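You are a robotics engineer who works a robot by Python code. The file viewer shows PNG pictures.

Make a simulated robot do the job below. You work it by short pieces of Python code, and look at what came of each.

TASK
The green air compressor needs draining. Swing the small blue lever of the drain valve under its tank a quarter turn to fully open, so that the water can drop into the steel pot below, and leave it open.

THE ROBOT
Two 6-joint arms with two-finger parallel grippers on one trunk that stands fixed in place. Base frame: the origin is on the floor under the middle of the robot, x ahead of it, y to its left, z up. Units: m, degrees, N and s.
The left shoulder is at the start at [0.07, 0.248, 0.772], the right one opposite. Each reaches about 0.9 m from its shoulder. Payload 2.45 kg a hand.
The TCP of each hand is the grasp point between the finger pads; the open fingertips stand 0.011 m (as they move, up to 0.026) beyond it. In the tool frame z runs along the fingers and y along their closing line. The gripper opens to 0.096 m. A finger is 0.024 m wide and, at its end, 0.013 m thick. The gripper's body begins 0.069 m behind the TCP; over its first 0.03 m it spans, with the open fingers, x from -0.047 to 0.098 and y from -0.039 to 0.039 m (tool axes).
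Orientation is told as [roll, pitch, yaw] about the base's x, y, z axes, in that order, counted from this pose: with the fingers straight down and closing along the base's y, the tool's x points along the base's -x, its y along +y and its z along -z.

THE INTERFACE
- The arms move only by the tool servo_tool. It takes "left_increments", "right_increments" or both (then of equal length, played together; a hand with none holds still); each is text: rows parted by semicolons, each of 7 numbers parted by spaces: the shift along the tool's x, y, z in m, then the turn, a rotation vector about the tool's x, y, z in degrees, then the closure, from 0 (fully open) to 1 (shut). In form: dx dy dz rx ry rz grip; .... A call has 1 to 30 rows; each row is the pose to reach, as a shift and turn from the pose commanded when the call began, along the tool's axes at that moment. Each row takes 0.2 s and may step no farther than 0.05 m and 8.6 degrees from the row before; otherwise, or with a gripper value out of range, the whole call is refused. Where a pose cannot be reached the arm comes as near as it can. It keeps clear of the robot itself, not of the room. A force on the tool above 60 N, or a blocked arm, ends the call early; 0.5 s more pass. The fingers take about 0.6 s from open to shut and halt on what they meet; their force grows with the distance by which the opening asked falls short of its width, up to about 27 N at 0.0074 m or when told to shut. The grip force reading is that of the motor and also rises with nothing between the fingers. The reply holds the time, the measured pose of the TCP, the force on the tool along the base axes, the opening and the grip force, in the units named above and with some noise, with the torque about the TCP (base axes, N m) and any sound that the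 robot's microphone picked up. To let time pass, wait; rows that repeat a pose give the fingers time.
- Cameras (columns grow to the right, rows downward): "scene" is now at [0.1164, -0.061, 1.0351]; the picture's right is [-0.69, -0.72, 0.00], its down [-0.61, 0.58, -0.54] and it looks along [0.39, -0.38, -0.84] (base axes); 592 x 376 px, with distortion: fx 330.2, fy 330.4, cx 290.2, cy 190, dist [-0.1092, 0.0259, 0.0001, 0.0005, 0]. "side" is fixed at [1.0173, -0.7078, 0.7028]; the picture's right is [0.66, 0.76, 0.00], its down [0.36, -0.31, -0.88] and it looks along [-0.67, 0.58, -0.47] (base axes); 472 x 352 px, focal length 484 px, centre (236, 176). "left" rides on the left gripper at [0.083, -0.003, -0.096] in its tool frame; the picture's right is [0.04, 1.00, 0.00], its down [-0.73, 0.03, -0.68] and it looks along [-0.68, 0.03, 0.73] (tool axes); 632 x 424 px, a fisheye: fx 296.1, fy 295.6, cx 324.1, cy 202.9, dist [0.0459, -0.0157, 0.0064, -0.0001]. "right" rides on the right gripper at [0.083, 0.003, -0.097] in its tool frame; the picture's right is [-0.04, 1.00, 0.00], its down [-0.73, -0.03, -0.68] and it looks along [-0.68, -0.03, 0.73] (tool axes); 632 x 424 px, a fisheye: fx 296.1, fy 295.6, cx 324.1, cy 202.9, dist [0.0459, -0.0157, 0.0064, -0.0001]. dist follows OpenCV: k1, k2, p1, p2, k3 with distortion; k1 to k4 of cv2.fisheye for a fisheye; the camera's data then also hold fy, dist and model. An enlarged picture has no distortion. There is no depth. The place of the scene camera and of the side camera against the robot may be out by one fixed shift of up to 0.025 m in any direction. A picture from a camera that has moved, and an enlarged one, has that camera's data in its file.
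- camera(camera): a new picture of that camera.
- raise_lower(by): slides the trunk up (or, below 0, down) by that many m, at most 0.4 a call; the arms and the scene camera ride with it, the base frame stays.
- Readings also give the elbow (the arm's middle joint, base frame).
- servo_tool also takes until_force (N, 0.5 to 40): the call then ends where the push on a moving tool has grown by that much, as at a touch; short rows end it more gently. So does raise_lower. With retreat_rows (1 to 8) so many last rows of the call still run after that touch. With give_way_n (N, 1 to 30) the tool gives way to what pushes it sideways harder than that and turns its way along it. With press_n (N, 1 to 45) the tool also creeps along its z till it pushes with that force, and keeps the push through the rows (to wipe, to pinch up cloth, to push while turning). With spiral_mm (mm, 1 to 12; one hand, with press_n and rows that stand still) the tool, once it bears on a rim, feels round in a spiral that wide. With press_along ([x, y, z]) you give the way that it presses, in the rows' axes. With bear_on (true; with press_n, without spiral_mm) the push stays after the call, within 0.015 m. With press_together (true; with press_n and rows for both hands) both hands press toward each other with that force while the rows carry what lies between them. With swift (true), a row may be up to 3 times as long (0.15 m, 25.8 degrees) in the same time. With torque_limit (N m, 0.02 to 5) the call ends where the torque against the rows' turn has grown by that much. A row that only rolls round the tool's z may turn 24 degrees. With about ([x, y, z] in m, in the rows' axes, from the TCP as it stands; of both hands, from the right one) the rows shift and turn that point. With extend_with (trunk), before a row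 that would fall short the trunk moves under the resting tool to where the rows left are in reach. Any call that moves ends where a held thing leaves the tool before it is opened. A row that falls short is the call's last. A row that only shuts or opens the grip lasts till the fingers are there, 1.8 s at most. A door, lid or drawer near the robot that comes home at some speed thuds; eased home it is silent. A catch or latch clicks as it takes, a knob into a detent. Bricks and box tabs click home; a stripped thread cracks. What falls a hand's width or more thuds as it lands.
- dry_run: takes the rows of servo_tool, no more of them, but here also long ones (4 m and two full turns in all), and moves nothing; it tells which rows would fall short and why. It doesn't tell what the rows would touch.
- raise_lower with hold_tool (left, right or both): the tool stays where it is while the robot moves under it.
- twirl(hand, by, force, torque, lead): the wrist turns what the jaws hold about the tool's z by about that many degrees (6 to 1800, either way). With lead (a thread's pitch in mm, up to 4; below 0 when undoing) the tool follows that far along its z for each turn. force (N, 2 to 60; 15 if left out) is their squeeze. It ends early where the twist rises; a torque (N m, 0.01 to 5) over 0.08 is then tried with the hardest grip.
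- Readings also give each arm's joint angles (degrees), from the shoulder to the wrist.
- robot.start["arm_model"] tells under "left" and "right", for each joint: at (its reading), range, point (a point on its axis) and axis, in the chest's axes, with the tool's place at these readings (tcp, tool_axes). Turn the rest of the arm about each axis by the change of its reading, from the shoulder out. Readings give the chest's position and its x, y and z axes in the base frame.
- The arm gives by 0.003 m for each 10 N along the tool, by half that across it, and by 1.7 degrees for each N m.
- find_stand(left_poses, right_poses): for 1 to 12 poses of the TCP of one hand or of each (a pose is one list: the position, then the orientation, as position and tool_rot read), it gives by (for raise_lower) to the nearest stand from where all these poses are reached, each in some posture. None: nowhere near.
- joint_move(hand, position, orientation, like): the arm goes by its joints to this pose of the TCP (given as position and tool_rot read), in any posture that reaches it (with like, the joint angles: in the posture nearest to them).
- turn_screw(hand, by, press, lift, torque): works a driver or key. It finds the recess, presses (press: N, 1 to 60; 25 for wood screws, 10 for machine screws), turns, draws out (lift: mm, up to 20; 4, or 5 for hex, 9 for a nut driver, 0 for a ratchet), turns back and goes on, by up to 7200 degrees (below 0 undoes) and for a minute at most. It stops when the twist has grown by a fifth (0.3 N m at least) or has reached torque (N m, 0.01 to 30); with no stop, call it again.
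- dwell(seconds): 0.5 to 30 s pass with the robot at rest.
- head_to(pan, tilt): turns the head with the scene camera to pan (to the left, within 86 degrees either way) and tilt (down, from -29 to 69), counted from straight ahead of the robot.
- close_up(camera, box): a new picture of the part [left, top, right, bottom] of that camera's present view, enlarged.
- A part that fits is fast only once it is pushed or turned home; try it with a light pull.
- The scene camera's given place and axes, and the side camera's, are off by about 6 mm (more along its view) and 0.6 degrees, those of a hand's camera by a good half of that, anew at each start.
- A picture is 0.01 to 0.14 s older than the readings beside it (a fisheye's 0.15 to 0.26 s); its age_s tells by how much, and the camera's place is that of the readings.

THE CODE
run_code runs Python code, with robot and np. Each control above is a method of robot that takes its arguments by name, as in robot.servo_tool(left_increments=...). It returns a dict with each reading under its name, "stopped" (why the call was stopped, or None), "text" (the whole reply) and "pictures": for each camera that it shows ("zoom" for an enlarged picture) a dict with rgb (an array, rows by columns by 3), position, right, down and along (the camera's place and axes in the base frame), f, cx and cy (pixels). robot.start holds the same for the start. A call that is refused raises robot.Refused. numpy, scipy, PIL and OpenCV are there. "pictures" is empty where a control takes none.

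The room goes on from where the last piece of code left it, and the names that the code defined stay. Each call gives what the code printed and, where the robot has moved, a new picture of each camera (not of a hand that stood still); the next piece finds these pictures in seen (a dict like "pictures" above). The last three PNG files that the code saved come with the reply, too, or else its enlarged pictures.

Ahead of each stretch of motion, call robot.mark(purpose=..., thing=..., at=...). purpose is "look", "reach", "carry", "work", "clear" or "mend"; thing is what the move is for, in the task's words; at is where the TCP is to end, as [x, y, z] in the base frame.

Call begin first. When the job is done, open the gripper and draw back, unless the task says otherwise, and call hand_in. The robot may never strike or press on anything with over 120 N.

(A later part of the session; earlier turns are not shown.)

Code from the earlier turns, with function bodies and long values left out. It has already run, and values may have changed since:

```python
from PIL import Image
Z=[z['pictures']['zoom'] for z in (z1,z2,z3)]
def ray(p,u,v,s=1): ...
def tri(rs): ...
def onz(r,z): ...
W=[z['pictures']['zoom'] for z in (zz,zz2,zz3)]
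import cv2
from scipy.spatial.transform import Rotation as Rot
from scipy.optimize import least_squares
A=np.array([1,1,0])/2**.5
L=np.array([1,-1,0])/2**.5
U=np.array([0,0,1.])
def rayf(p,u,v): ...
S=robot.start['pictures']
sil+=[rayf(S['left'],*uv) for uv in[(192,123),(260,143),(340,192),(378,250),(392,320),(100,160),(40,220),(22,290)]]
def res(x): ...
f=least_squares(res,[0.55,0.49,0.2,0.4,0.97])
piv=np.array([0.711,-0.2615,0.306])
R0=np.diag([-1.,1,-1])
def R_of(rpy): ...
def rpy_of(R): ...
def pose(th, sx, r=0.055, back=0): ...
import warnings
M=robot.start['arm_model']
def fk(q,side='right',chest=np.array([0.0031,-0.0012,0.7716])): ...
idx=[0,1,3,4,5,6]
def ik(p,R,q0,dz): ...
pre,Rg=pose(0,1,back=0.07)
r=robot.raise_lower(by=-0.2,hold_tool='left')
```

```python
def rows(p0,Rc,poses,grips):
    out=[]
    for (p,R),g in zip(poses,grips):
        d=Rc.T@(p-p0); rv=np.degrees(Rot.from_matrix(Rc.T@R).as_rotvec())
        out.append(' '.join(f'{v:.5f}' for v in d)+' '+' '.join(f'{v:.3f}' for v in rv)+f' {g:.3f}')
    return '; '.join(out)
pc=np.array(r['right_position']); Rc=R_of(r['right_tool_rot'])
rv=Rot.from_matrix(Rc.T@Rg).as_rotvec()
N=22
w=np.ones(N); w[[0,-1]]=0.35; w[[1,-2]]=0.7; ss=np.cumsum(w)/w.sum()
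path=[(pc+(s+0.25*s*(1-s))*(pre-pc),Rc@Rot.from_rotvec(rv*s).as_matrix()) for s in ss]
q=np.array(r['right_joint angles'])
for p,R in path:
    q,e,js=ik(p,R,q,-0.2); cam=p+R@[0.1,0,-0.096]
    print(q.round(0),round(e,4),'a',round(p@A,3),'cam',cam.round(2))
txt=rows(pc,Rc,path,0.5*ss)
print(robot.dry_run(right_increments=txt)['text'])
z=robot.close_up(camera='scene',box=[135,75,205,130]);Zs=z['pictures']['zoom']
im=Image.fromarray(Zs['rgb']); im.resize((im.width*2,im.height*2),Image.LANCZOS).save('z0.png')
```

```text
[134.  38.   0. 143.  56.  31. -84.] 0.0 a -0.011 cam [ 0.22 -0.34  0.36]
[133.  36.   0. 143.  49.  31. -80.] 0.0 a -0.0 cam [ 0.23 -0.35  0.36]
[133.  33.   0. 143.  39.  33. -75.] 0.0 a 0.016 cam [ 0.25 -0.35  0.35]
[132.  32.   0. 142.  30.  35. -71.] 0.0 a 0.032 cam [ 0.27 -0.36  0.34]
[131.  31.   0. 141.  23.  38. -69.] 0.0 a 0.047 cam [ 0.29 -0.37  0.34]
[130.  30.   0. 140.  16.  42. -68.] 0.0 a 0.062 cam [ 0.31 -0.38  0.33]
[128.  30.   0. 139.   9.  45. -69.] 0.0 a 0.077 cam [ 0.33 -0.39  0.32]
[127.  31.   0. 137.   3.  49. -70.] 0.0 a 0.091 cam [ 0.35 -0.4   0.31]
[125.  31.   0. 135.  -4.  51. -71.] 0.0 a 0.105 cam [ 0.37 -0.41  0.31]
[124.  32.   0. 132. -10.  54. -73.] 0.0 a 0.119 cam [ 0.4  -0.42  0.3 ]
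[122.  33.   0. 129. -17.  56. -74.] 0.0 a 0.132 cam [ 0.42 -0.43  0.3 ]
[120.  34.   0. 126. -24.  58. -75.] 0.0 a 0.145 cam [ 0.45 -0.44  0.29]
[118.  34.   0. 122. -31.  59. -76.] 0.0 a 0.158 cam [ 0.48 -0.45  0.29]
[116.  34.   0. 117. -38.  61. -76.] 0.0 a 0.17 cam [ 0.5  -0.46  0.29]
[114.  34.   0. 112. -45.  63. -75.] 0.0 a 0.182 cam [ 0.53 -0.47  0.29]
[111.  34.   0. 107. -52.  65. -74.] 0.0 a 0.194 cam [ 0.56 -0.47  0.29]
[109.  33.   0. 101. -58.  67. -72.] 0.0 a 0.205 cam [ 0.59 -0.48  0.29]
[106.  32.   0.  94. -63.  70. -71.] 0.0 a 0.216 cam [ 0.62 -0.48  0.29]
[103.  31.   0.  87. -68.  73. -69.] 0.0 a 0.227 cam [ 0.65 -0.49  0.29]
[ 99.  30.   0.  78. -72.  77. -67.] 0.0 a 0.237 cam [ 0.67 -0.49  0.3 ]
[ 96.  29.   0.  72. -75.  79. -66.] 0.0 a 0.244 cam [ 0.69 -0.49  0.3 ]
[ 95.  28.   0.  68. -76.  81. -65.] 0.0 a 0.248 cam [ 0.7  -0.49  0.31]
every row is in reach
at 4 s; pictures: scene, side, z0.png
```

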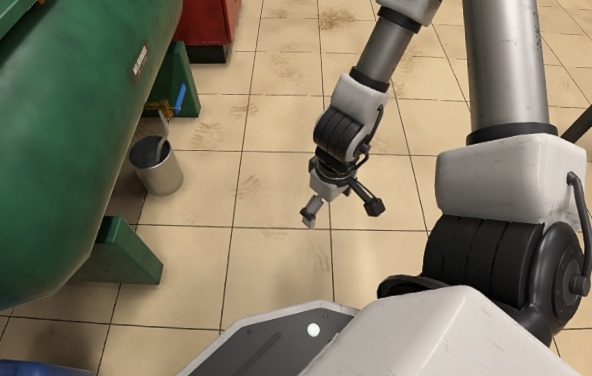

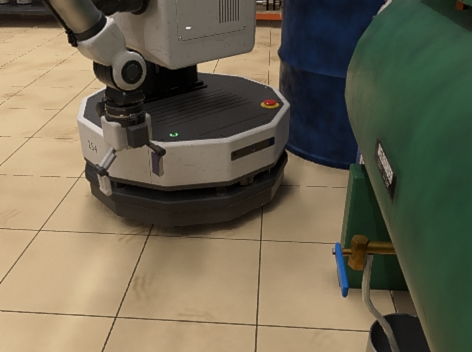

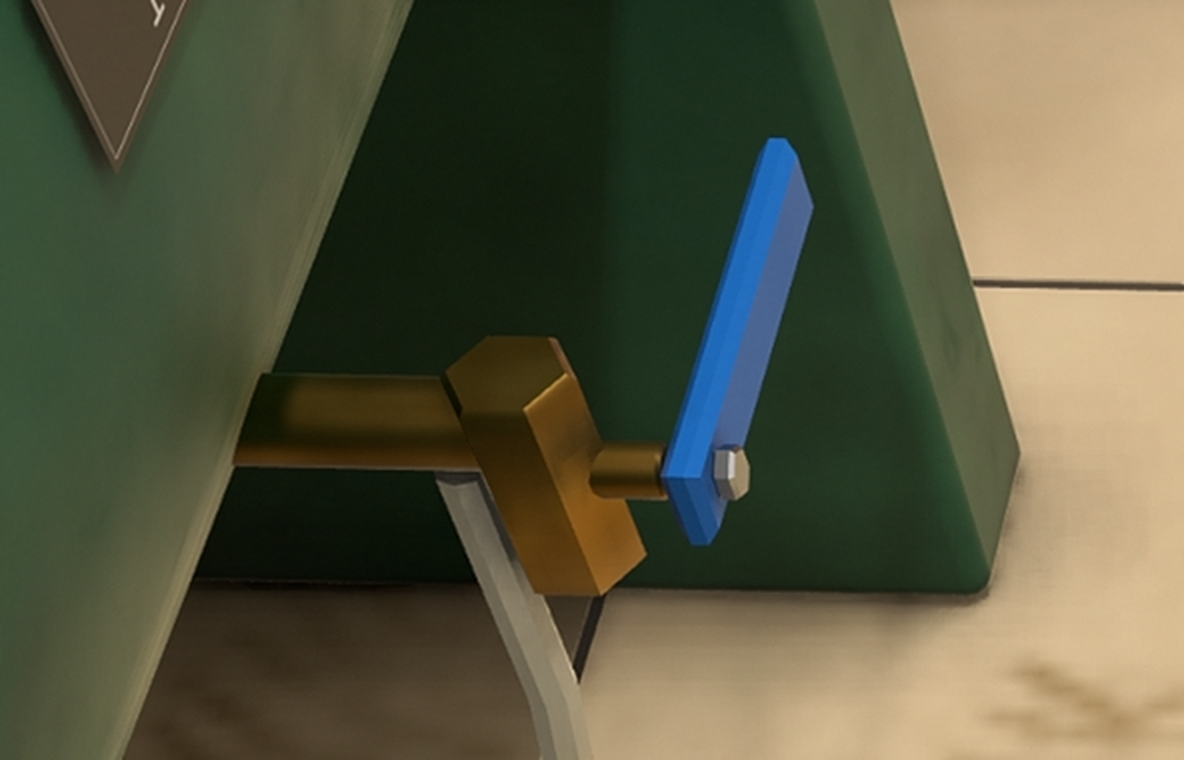

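```python
robot.mark(purpose='reach',thing='small blue lever of the drain valve',at=[float(v) for v in pre])
r=robot.servo_tool(right_increments=txt)
print(r['text']); print(pre,rpy_of(Rg))
print(R_of(r['right_tool_rot']))
z=robot.close_up(camera='right',box=[250,190,400,330]);Zr=z['pictures']['zoom']
print({a:b for a,b in Zr.items() if a!='rgb'})
im=Image.fromarray(Zr['rgb']); im.resize((im.width*2,im.height*2),Image.LANCZOS).save('z0.png')
z=robot.close_up(camera='side',box=[240,220,390,330]);Zd=z['pictures']['zoom']
im=Image.fromarray(Zd['rgb']); im.resize((im.width*2,im.height*2),Image.LANCZOS).save('z1.png')
```

```text
clock: 8.4
left_position: [0.4452, 0.2484, 0.4696]
left_tool_rot: [0.2, 0.2, 0.0]
left_wrist_force: [0.0, 0.9, 0.1]
left_wrist_torque: [0.03, 0.0, -0.03]
left_gripper_width: 0.0961
left_finger_force: 0.1
left_joint angles: [158.5, 0.0, 0.0, 122.6, -0.1, -35.8, 0.1]
left_elbow: [0.2356, 0.2481, 0.9119]
right_position: [0.7011, -0.3505, 0.3059]
right_tool_rot: [-89.9, 0.0, 135.0]
right_wrist_force: [1.1, 0.4, 0.9]
right_wrist_torque: [0.0, -0.01, 0.02]
right_gripper_width: 0.0486
right_finger_force: 0.1
right_joint angles: [95.7, 28.6, 0.0, 68.6, -76.3, 80.5, -65.5]
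right_elbow: [0.4004, -0.4279, 0.5753]
right joints allow a turn about the tool's z of: [230.0, -100.0]
trunk travel left (down, up): [-0.057, 0.783]
chest position: [0.0036, 0.0001, 0.5725]
chest axes: [[1.0, 0.0, -0.0038], [0.0, 1.0, 0.0009], [0.0038, -0.0009, 1.0]]
head pan, tilt: [-43.7, 56.8]
[ 0.7004 -0.3499  0.306 ] [-90.   0. 135.]
[[ 0.7071 -0.0012  0.7071]
 [-0.7071 -0.0012  0.7071]
 [-0.     -1.     -0.0017]]
{'position': array([ 0.6901, -0.4763,  0.3033]), 'right': array([-0.0263,  0.0257, -0.9993]), 'down': array([-0.9989,  0.0375,  0.0273]), 'along': array([0.0382, 0.9989, 0.0246]), 'f': 1156.6, 'cx': 311.9, 'cy': 73.2, 'age_s': 0.183}
at 8 s; pictures: scene, right, side, z0.png, z1.png
```

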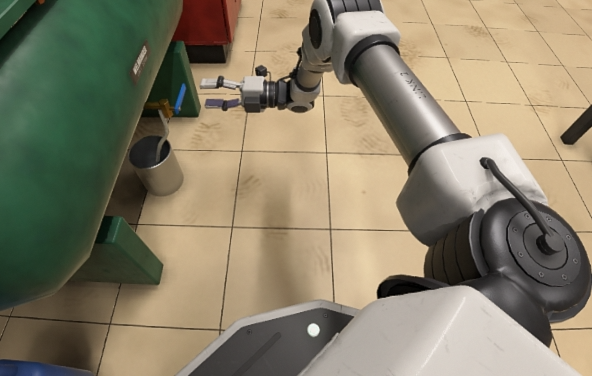

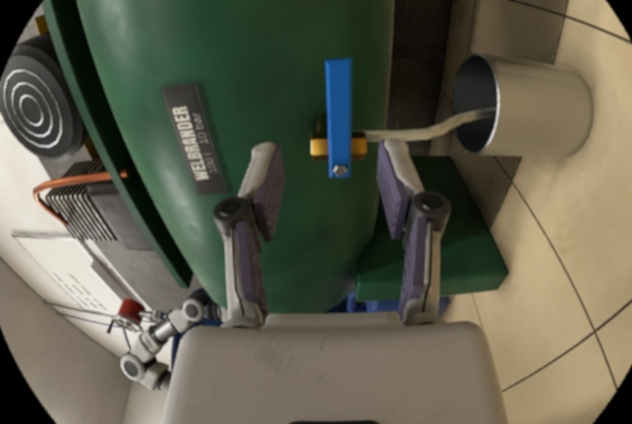

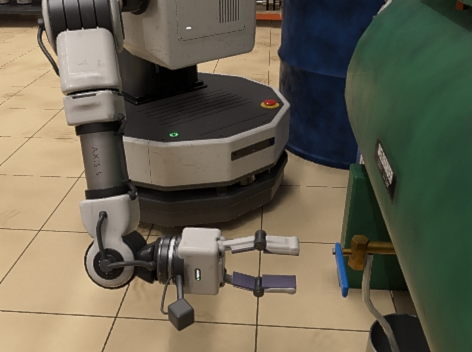

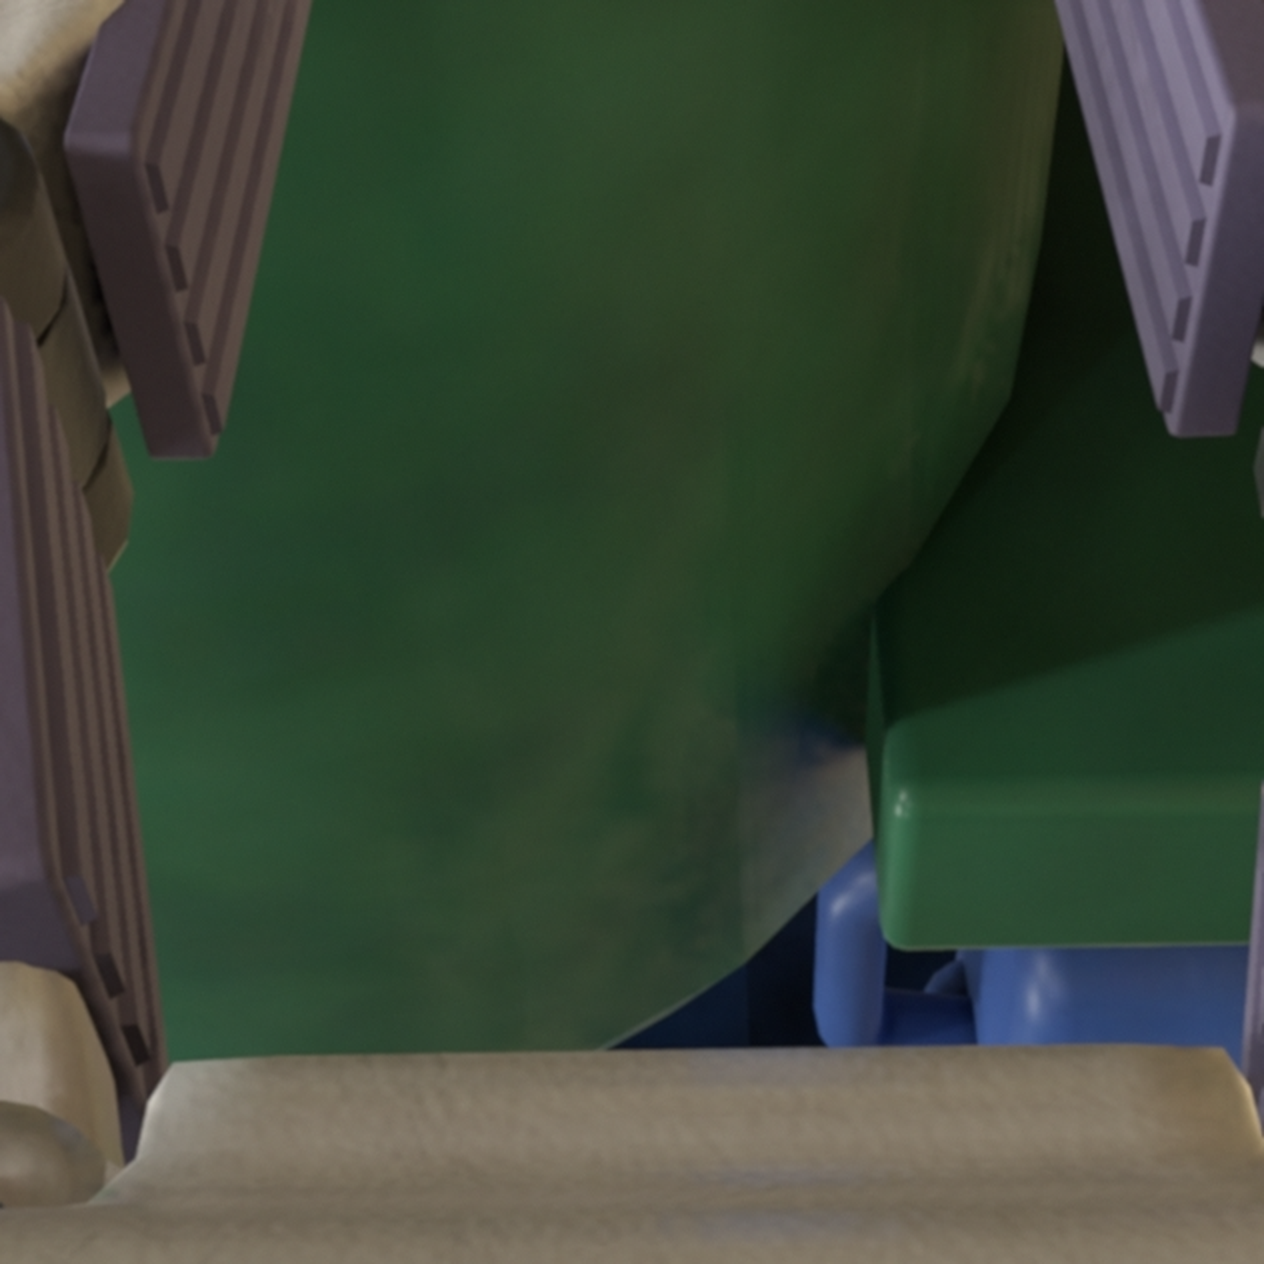

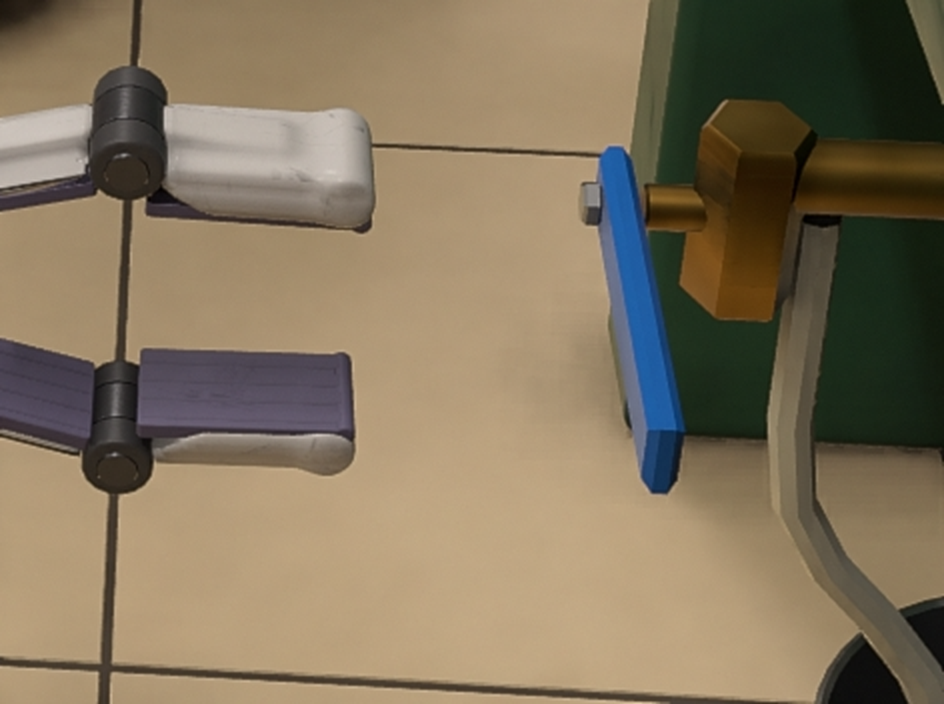

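```python
z=robot.close_up(camera='right',box=[255,45,410,200]);Zr=z['pictures']['zoom']
print({a:b for a,b in Zr.items() if a!='rgb'})
im=Image.fromarray(Zr['rgb']); im.resize((im.width*2,im.height*2),Image.LANCZOS).save('z0.png')
z=robot.close_up(camera='scene',box=[150,65,245,125]);Zs2=z['pictures']['zoom']
im=Image.fromarray(Zs2['rgb']); im.resize((im.width*2,im.height*2),Image.LANCZOS).save('z1.png')
def proj(p,X,s=2):
    d=X-p['position']; zc=d@p['along']
    return (np.array([p['cx']+p['f']*(d@p['right'])/zc,p['cy']+p['f']*(d@p['down'])/zc])+0.5)*s-0.5
print(proj(Zr,np.array([0.7061,-0.2665,0.3072])))
```

```text
{'position': array([ 0.6901, -0.4763,  0.3033]), 'right': array([-0.0263,  0.0257, -0.9993]), 'down': array([-0.9989,  0.0375,  0.0273]), 'along': array([0.0382, 0.9989, 0.0246]), 'f': 1070.8, 'cx': 280.4, 'cy': 642.4, 'age_s': 0.183}
[ 572.2362 1203.7366]
at 8 s; pictures: z0.png, z1.png
```

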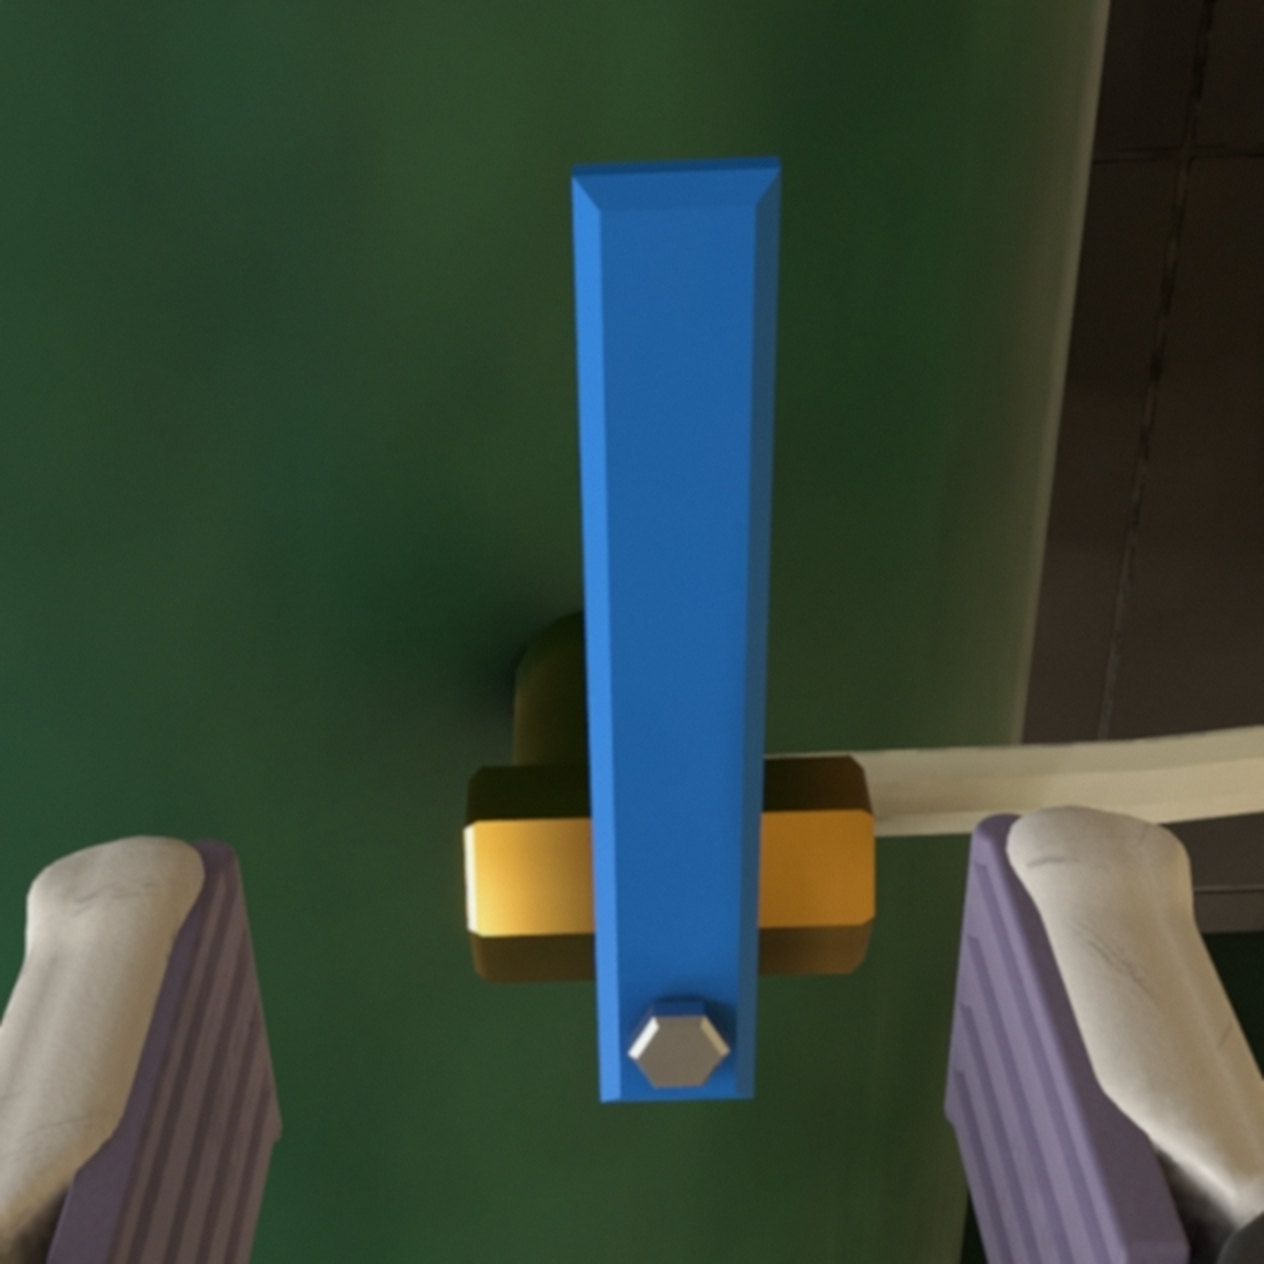

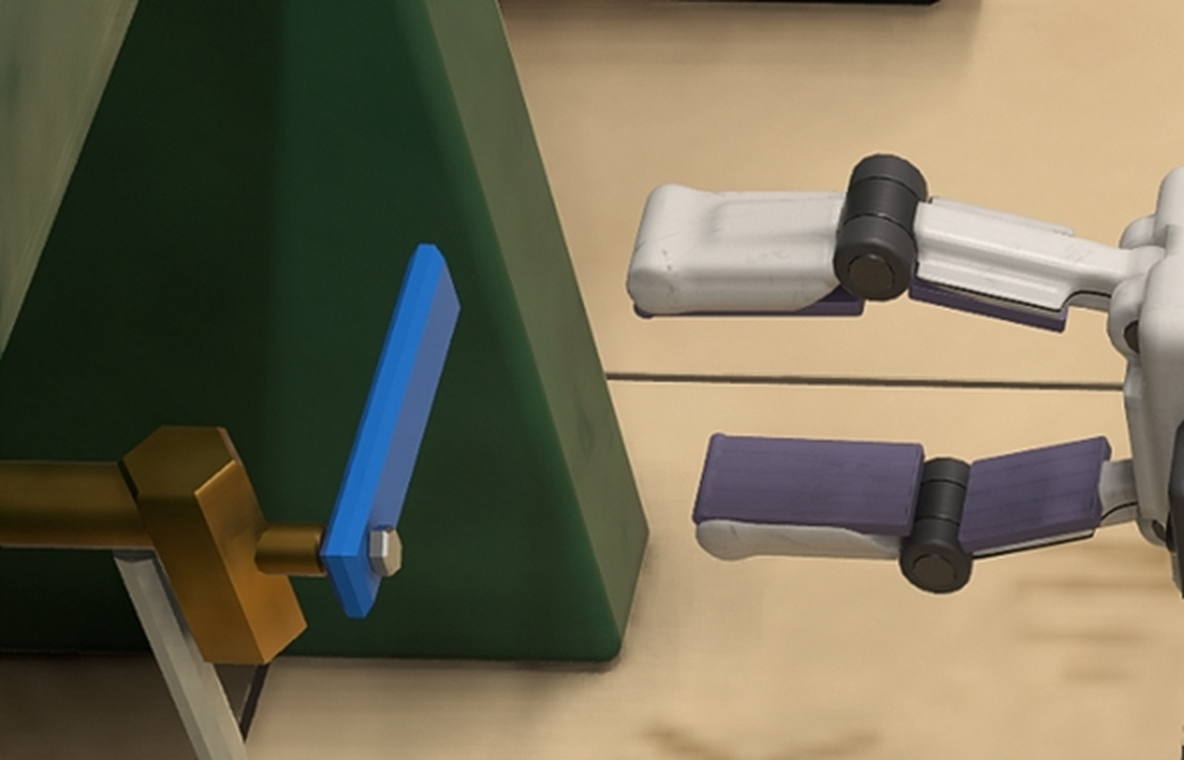

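```python
B=np.array([L,A,U])
tcp=np.array(r['right_position'])
pad=[((712,436),(354,438)),((695,519),(349,354)),((922,445),(139,433)),((908,527),(142,349))]
C=[]
for a,b in pad:
    x,e=tri([ray(Zs2,*a,2),ray(Zd,*b,2)]); C.append(x); print('pad',B@(x-tcp),e)
nut,e=tri([ray(Zs2,393,552,2),ray(Zd,584,203,2)]);print('nut fixed',B@(nut-tcp),e)
x,e=tri([ray(Zs2,427,245,2),ray(Zd,666,430,2)]);print('toptip fixed',B@(x-tcp),e)
x,e=tri([ray(Zs2,337,555,2),ray(Zd,614,148,2)]);print('toproot fixed',B@(x-tcp),e)
n2,e=tri([ray(Zr,680,1052,2),ray(Z[2],688,594,2)]);print('nut hand',B@(n2-tcp),e,n2)
def ona(rr,a): o,d=rr; return o+d*(a-o@A)/(d@A)
def onl(rr,l): o,d=rr; return o+d*(l-o@L)/(d@L)
for a in(0.068,0.072,0.076,0.08):
    print(a,'nut',B@(ona(ray(Zr,680,1052,2),tcp@A+a)-tcp),'tip',B@(ona(ray(Zr,676,172,2),tcp@A+a+0.006)-tcp))
for uv,l in(((228,845),0.011),((980,820),0.011),((281,1135),-0.011),((946,1112),-0.011)):
    print('pad in hand cam',B@(onl(ray(Zr,*uv,2),tcp@L+l)-tcp))
```

```text
pad [-0.0001  0.0122 -0.019 ] [0.0017, 0.0017]
pad [-0.0251  0.0118 -0.0183] [0.0021, 0.0021]
pad [-0.0004 -0.0308 -0.0203] [0.0015, 0.0015]
pad [-0.0253 -0.0312 -0.0195] [0.0019, 0.0019]
nut fixed [-0.0553  0.0615  0.0002] [0.0024, 0.0024]
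toptip fixed [0.0245 0.0683 0.0079] [0.0017, 0.0017]
toproot fixed [-0.0647  0.068   0.0081] [0.0024, 0.0024]
nut hand [-0.0474  0.0771 -0.0085] [0.0016, 0.0016] [ 0.7221 -0.2625  0.2974]
0.068 nut [-0.0416  0.068  -0.0095] tip [ 0.034   0.074  -0.0094]
0.072 nut [-0.0445  0.072  -0.0097] tip [ 0.0329  0.078  -0.0095]
0.076 nut [-0.0475  0.076  -0.0098] tip [ 0.0318  0.082  -0.0097]
0.08 nut [-0.0505  0.08   -0.01  ] tip [ 0.0307  0.086  -0.0098]
pad in hand cam [0.011  0.0204 0.0208]
pad in hand cam [ 0.011   0.0205 -0.0261]
pad in hand cam [-0.011   0.0188  0.0201]
pad in hand cam [-0.011   0.0192 -0.0257]
at 8 s; pictures: none, as the robot has not moved
```

```python
piv=tcp+B.T@np.array([-0.0427,0.076,-0.006]); print(piv)
RAD=0.06
g,_=pose(0,1,r=RAD,back=0.008)
d=B@(g-tcp)
ss=[0.1,0.3,0.55,0.78,0.93,1.0]
path=[(tcp+B.T@(d*np.array([min(1,s*1.6),s,min(1,s*1.6)])),Rg) for s in ss]+[(g,Rg)]
robot.mark(purpose='reach',thing='small blue lever of the drain valve',at=[float(v) for v in g])
r=robot.servo_tool(right_increments=rows(tcp,Rg,path,[0.5]*6+[1]))
print(r['text']); print(g)
def look():
    for i,(c,b) in enumerate((('side',[270,180,420,320]),('scene',[135,55,235,135]))):
        p=robot.close_up(camera=c,box=b)['pictures']['zoom']
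        im=Image.fromarray(p['rgb']); im.resize((im.width*2,im.height*2),Image.LANCZOS).save(f'z{i}.png')
look()
```

```text
[ 0.7246 -0.2666  0.2999]
clock: 10.7
left_position: [0.4465, 0.2484, 0.47]
left_tool_rot: [0.2, 0.2, 0.0]
left_wrist_force: [-0.9, -0.4, 0.3]
left_wrist_torque: [0.01, 0.0, 0.04]
left_gripper_width: 0.0961
left_finger_force: 0.0
left_joint angles: [158.6, 0.0, 0.0, 122.6, -0.1, -35.8, 0.1]
left_elbow: [0.2356, 0.2481, 0.9119]
right_position: [0.7607, -0.3139, 0.3008]
right_tool_rot: [-89.8, 0.0, 135.1]
right_wrist_force: [-2.0, 1.4, 0.2]
right_wrist_torque: [-0.14, 0.01, -0.03]
right_gripper_width: 0.0157
right_finger_force: 26.9
right_joint angles: [89.3, 21.1, 0.0, 53.2, -70.3, 76.5, -56.5]
right_elbow: [0.4188, -0.3831, 0.5362]
right joints allow a turn about the tool's z of: [220.0, -110.0]
trunk travel left (down, up): [-0.057, 0.783]
chest position: [0.0039, 0.0001, 0.5724]
chest axes: [[1.0, 0.0, -0.0044], [0.0, 1.0, 0.0009], [0.0044, -0.0009, 1.0]]
head pan, tilt: [-43.7, 56.8]
[ 0.7614 -0.3146  0.2999]
at 11 s; pictures: scene, right, side, z0.png, z1.png
```

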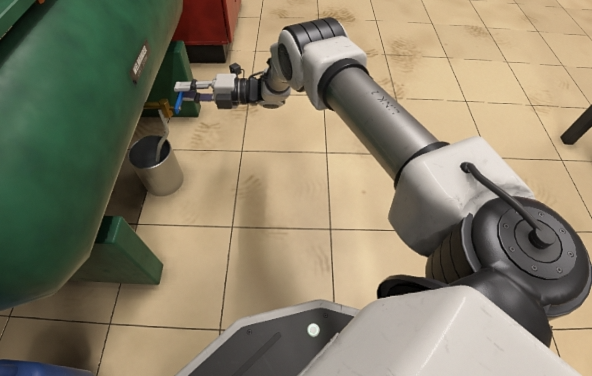

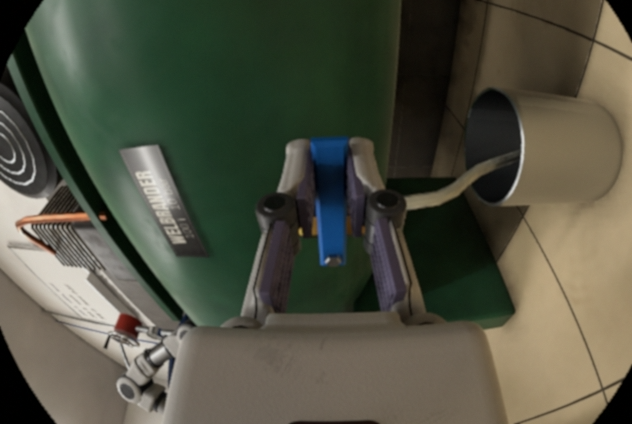

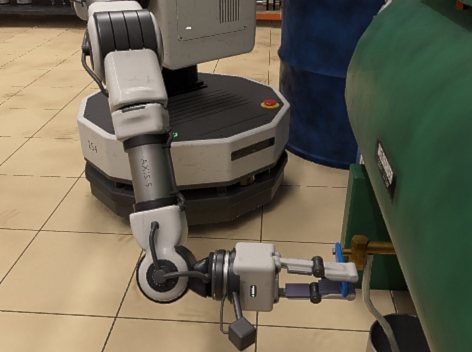

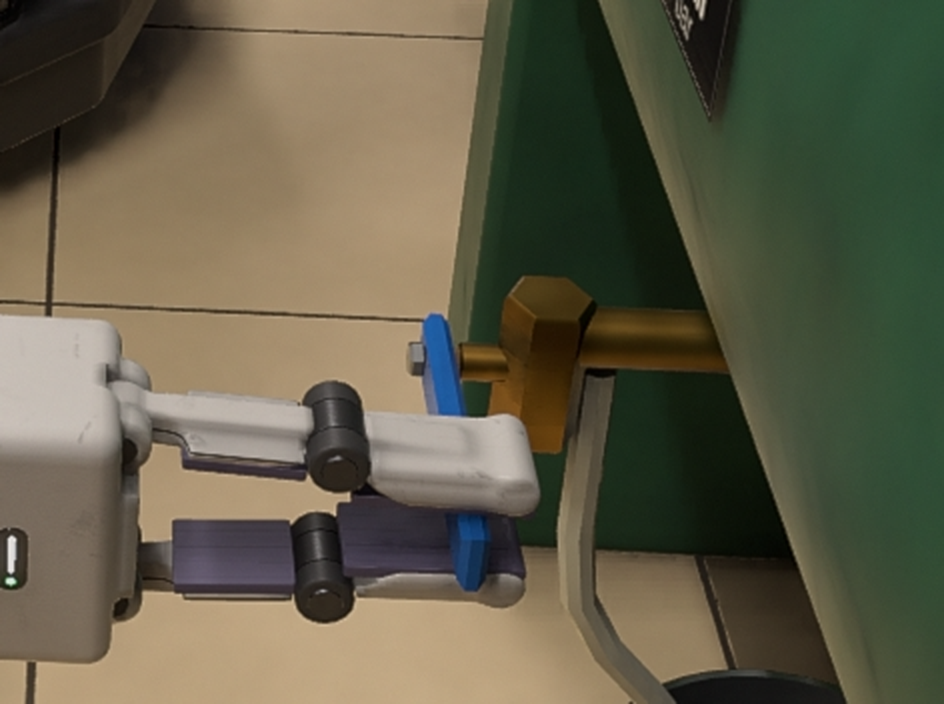

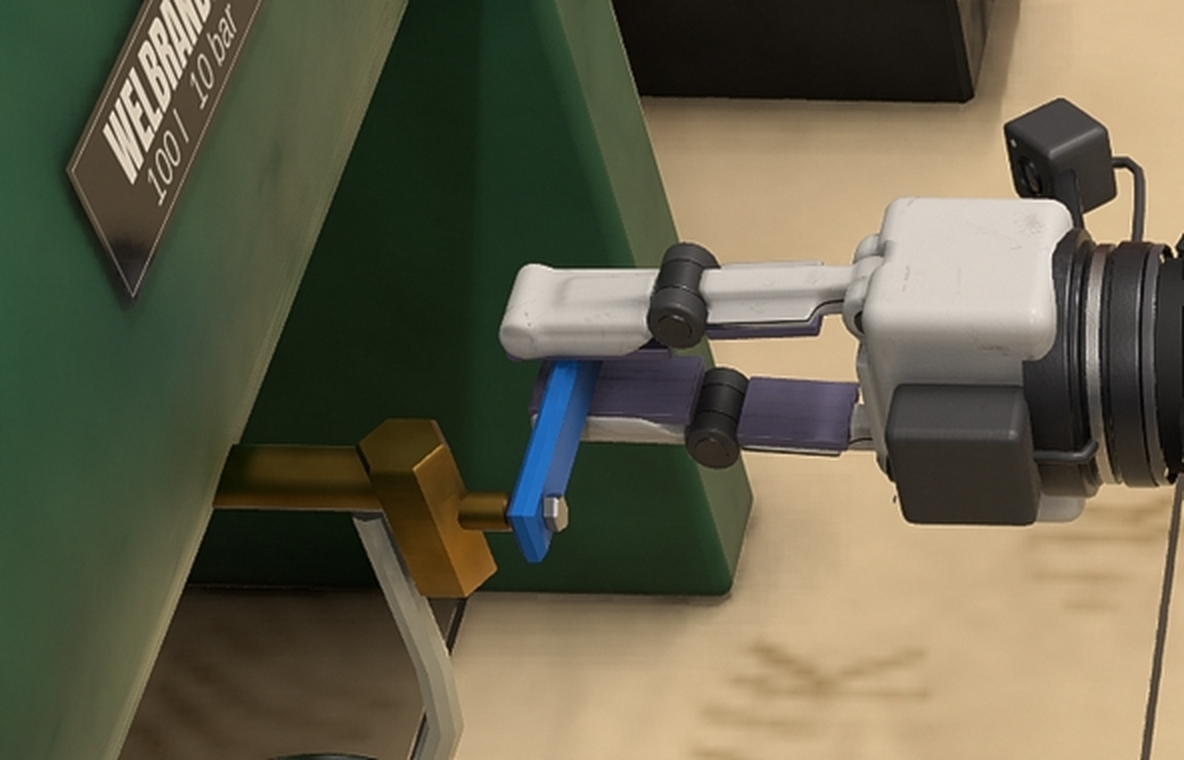

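```python
ths=np.r_[1.5,3,4.5,6,8,10.5,np.arange(14,87,4.5),88,90]
path=[pose(t,1,r=RAD,back=0.008) for t in ths]
robot.mark(purpose='work',thing='small blue lever of the drain valve',at=[float(v) for v in path[-1][0]])
r=robot.servo_tool(right_increments=rows(g,Rg,path,[1]*len(path)),until_force=15)
print(r['text'])
def state(r):
    d=B@(np.array(r['right_position'])-piv); R=R_of(r['right_tool_rot'])
    print('pos ang',np.degrees(np.arctan2(d[2],d[0])),'rad',np.hypot(d[0],d[2]),'a',d[1],'tool ang',np.degrees(np.arctan2(R[:,0]@U,R[:,0]@L)),'F tool',R.T@r['right_wrist_force'],'T tool',R.T@r['right_wrist_torque'])
state(r); look()
```

```text
clock: 16.1
left_position: [0.4466, 0.2484, 0.4698]
left_tool_rot: [0.2, 0.2, 0.0]
left_wrist_force: [-0.2, -0.6, 0.6]
left_wrist_torque: [0.03, 0.01, -0.01]
left_gripper_width: 0.0961
left_finger_force: 0.1
left_joint angles: [158.6, 0.0, 0.0, 122.7, -0.1, -35.8, 0.1]
left_elbow: [0.2356, 0.2481, 0.9119]
right_position: [0.7182, -0.2717, 0.3601]
right_tool_rot: [-92.3, 89.7, 132.7]
right_wrist_force: [2.2, 2.6, -4.2]
right_wrist_torque: [0.15, 0.12, 0.03]
right_gripper_width: 0.0157
right_finger_force: 27.1
right_joint angles: [104.9, 21.5, 0.0, 79.6, -69.4, 75.8, -159.3]
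right_elbow: [0.4161, -0.3863, 0.6301]
right joints allow a turn about the tool's z of: [330.0, -10.0]
trunk travel left (down, up): [-0.057, 0.783]
chest position: [0.004, 0.0002, 0.5724]
chest axes: [[1.0, 0.0, -0.0045], [0.0, 1.0, 0.0007], [0.0045, -0.0007, 1.0]]
head pan, tilt: [-43.7, 56.8]
pos ang 90.88362539700812 rad 0.06020715979605303 a -0.008188459684210067 tool ang 89.70024167705381 F tool [-4.2021 -0.2609  3.3932] T tool [0.0301 0.0211 0.1909]
at 17 s; pictures: scene, right, side, z0.png, z1.png
```

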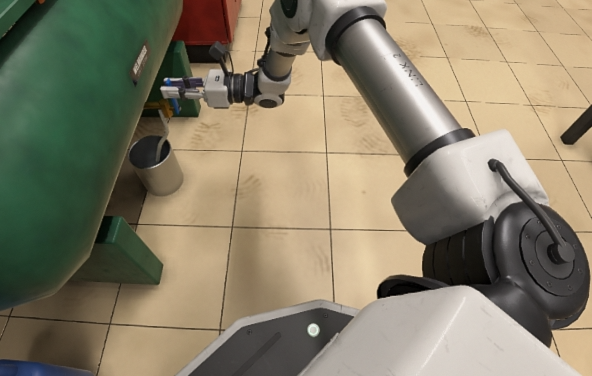

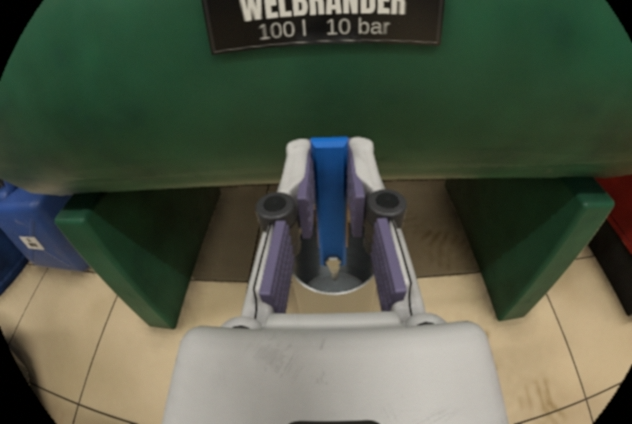

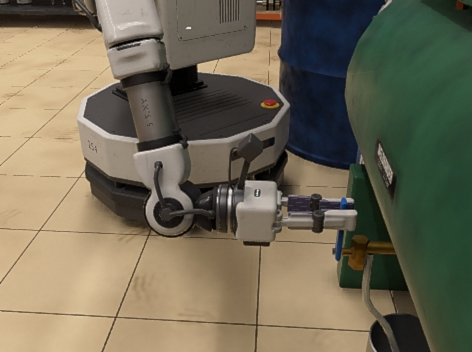

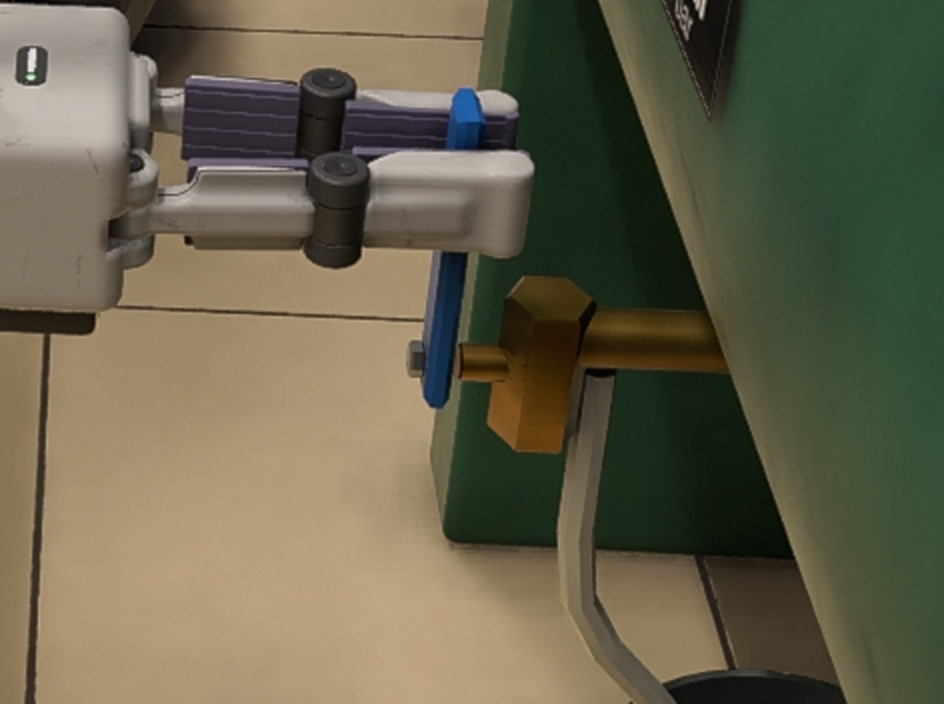

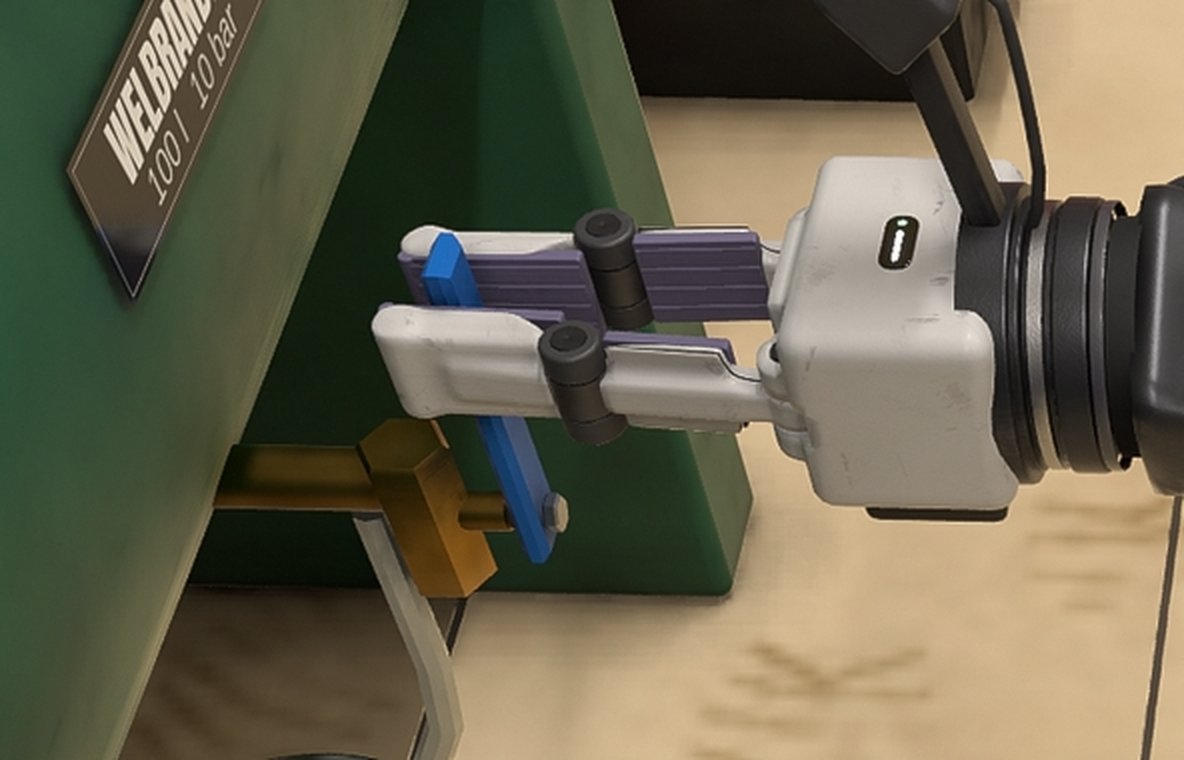

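```python
p90,R90=pose(90,1,r=RAD,back=0.008)
path=[pose(t,1,r=RAD,back=0.008) for t in np.arange(90.6,94.3,0.6)]
robot.mark(purpose='work',thing='small blue lever of the drain valve',at=[float(v) for v in path[2][0]])
r=robot.servo_tool(right_increments=rows(p90,R90,path,[1]*len(path)),until_force=8)
print(r['stopped']);print(r['text']); state(r)
```

```text
stopped in row 7 (right hand): the force on the tool changed by as much as was asked; the commanded pose now lies on the row's line, as far along as the tool got
clock: 19.5
left_position: [0.4464, 0.2484, 0.4699]
left_tool_rot: [0.2, 0.2, 0.0]
left_wrist_force: [-0.3, 0.3, 0.2]
left_wrist_torque: [0.03, -0.01, -0.01]
left_gripper_width: 0.0961
left_finger_force: 0.1
left_joint angles: [158.6, 0.0, 0.0, 122.7, -0.1, -35.8, 0.1]
left_elbow: [0.2351, 0.2474, 0.9105]
right_position: [0.7177, -0.2712, 0.3605]
right_tool_rot: [75.3, 89.6, -59.9]
right_wrist_force: [2.0, -1.2, -2.8]
right_wrist_torque: [0.42, 0.29, -0.11]
right_gripper_width: 0.0157
right_finger_force: 26.8
right_joint angles: [105.1, 21.4, 0.0, 80.1, -69.1, 75.7, -160.4]
right_elbow: [0.4146, -0.3842, 0.6337]
right joints allow a turn about the tool's z of: [330.0, -10.0]
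trunk travel left (down, up): [-0.057, 0.783]
chest position: [0.0039, 0.0001, 0.5725]
chest axes: [[1.0, -0.0002, -0.0044], [0.0002, 1.0, 0.0009], [0.0044, -0.0009, 1.0]]
head pan, tilt: [-43.7, 56.8]
stopped in row 7 (right hand): the force on the tool changed by as much as was asked; the commanded pose now lies on the row's line, as far along as the tool got
pos ang 91.54603886823986 rad 0.060622068354635794 a -0.00818845968421003 tool ang 90.38655084694176 F tool [-2.8142  2.2418  0.5786] T tool [-0.1097  0.0894  0.5026]
at 19 s; pictures: scene, right, side
```

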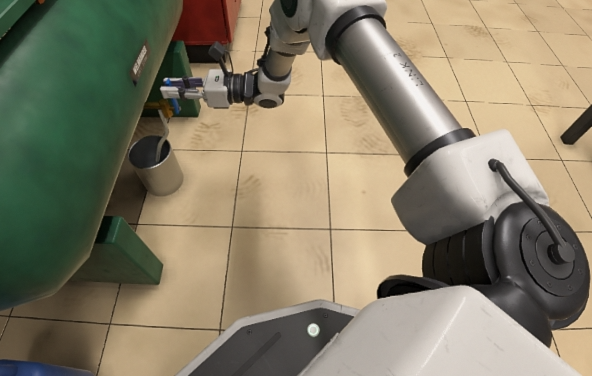

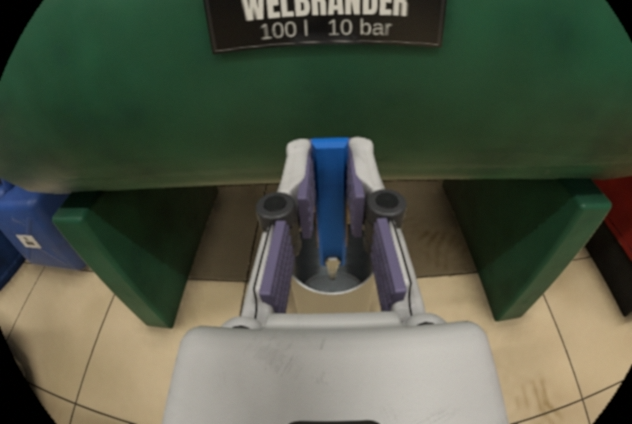

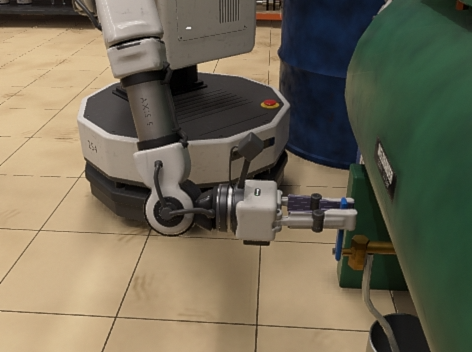

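```python
end=np.array(r['right_position'])-0.13*A
robot.mark(purpose='clear',thing='small blue lever of the drain valve',at=[float(v) for v in end])
r=robot.servo_tool(right_increments='0 0 0 0 0 0 0.5; 0 0 -0.008 0 0 0 0.35; 0 0 -0.028 0 0 0 0.2; 0 0 -0.058 0 0 0 0.05; 0 0 -0.09 0 0 0 0; 0 0 -0.117 0 0 0 0; 0 0 -0.13 0 0 0 0')
print(r['text'])
F=[]
for i,(c,b) in enumerate((('side',[290,180,440,352]),('scene',[115,65,225,200]),('right',[240,0,430,190]))):
    p=robot.close_up(camera=c,box=b)['pictures']['zoom'];F.append(p)
    im=Image.fromarray(p['rgb']); im.resize((im.width*2,im.height*2),Image.LANCZOS).save(f'z{i}.png')
```

```text
clock: 22.1
left_position: [0.4464, 0.2483, 0.47]
left_tool_rot: [0.2, 0.2, 0.0]
left_wrist_force: [0.6, -0.2, 0.3]
left_wrist_torque: [0.02, -0.01, 0.03]
left_gripper_width: 0.0961
left_finger_force: 0.0
left_joint angles: [158.5, 0.0, 0.0, 122.6, -0.1, -35.8, 0.1]
left_elbow: [0.2378, 0.25, 0.9128]
right_position: [0.6245, -0.3615, 0.362]
right_tool_rot: [88.1, 88.8, -46.9]
right_wrist_force: [-0.4, -0.5, 0.3]
right_wrist_torque: [0.03, -0.02, -0.05]
right_gripper_width: 0.0962
right_finger_force: 0.1
right_joint angles: [111.4, 40.4, 0.0, 91.4, -87.1, 75.2, -167.4]
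right_elbow: [0.3484, -0.4921, 0.6505]
right joints allow a turn about the tool's z of: [340.0, 0.0]
trunk travel left (down, up): [-0.057, 0.783]
chest position: [0.0034, -0.0001, 0.5725]
chest axes: [[1.0, -0.0001, -0.0035], [0.0001, 1.0, 0.0011], [0.0035, -0.0011, 1.0]]
head pan, tilt: [-43.7, 56.8]
at 22 s; pictures: scene, right, side, z0.png, z1.png, z2.png
```

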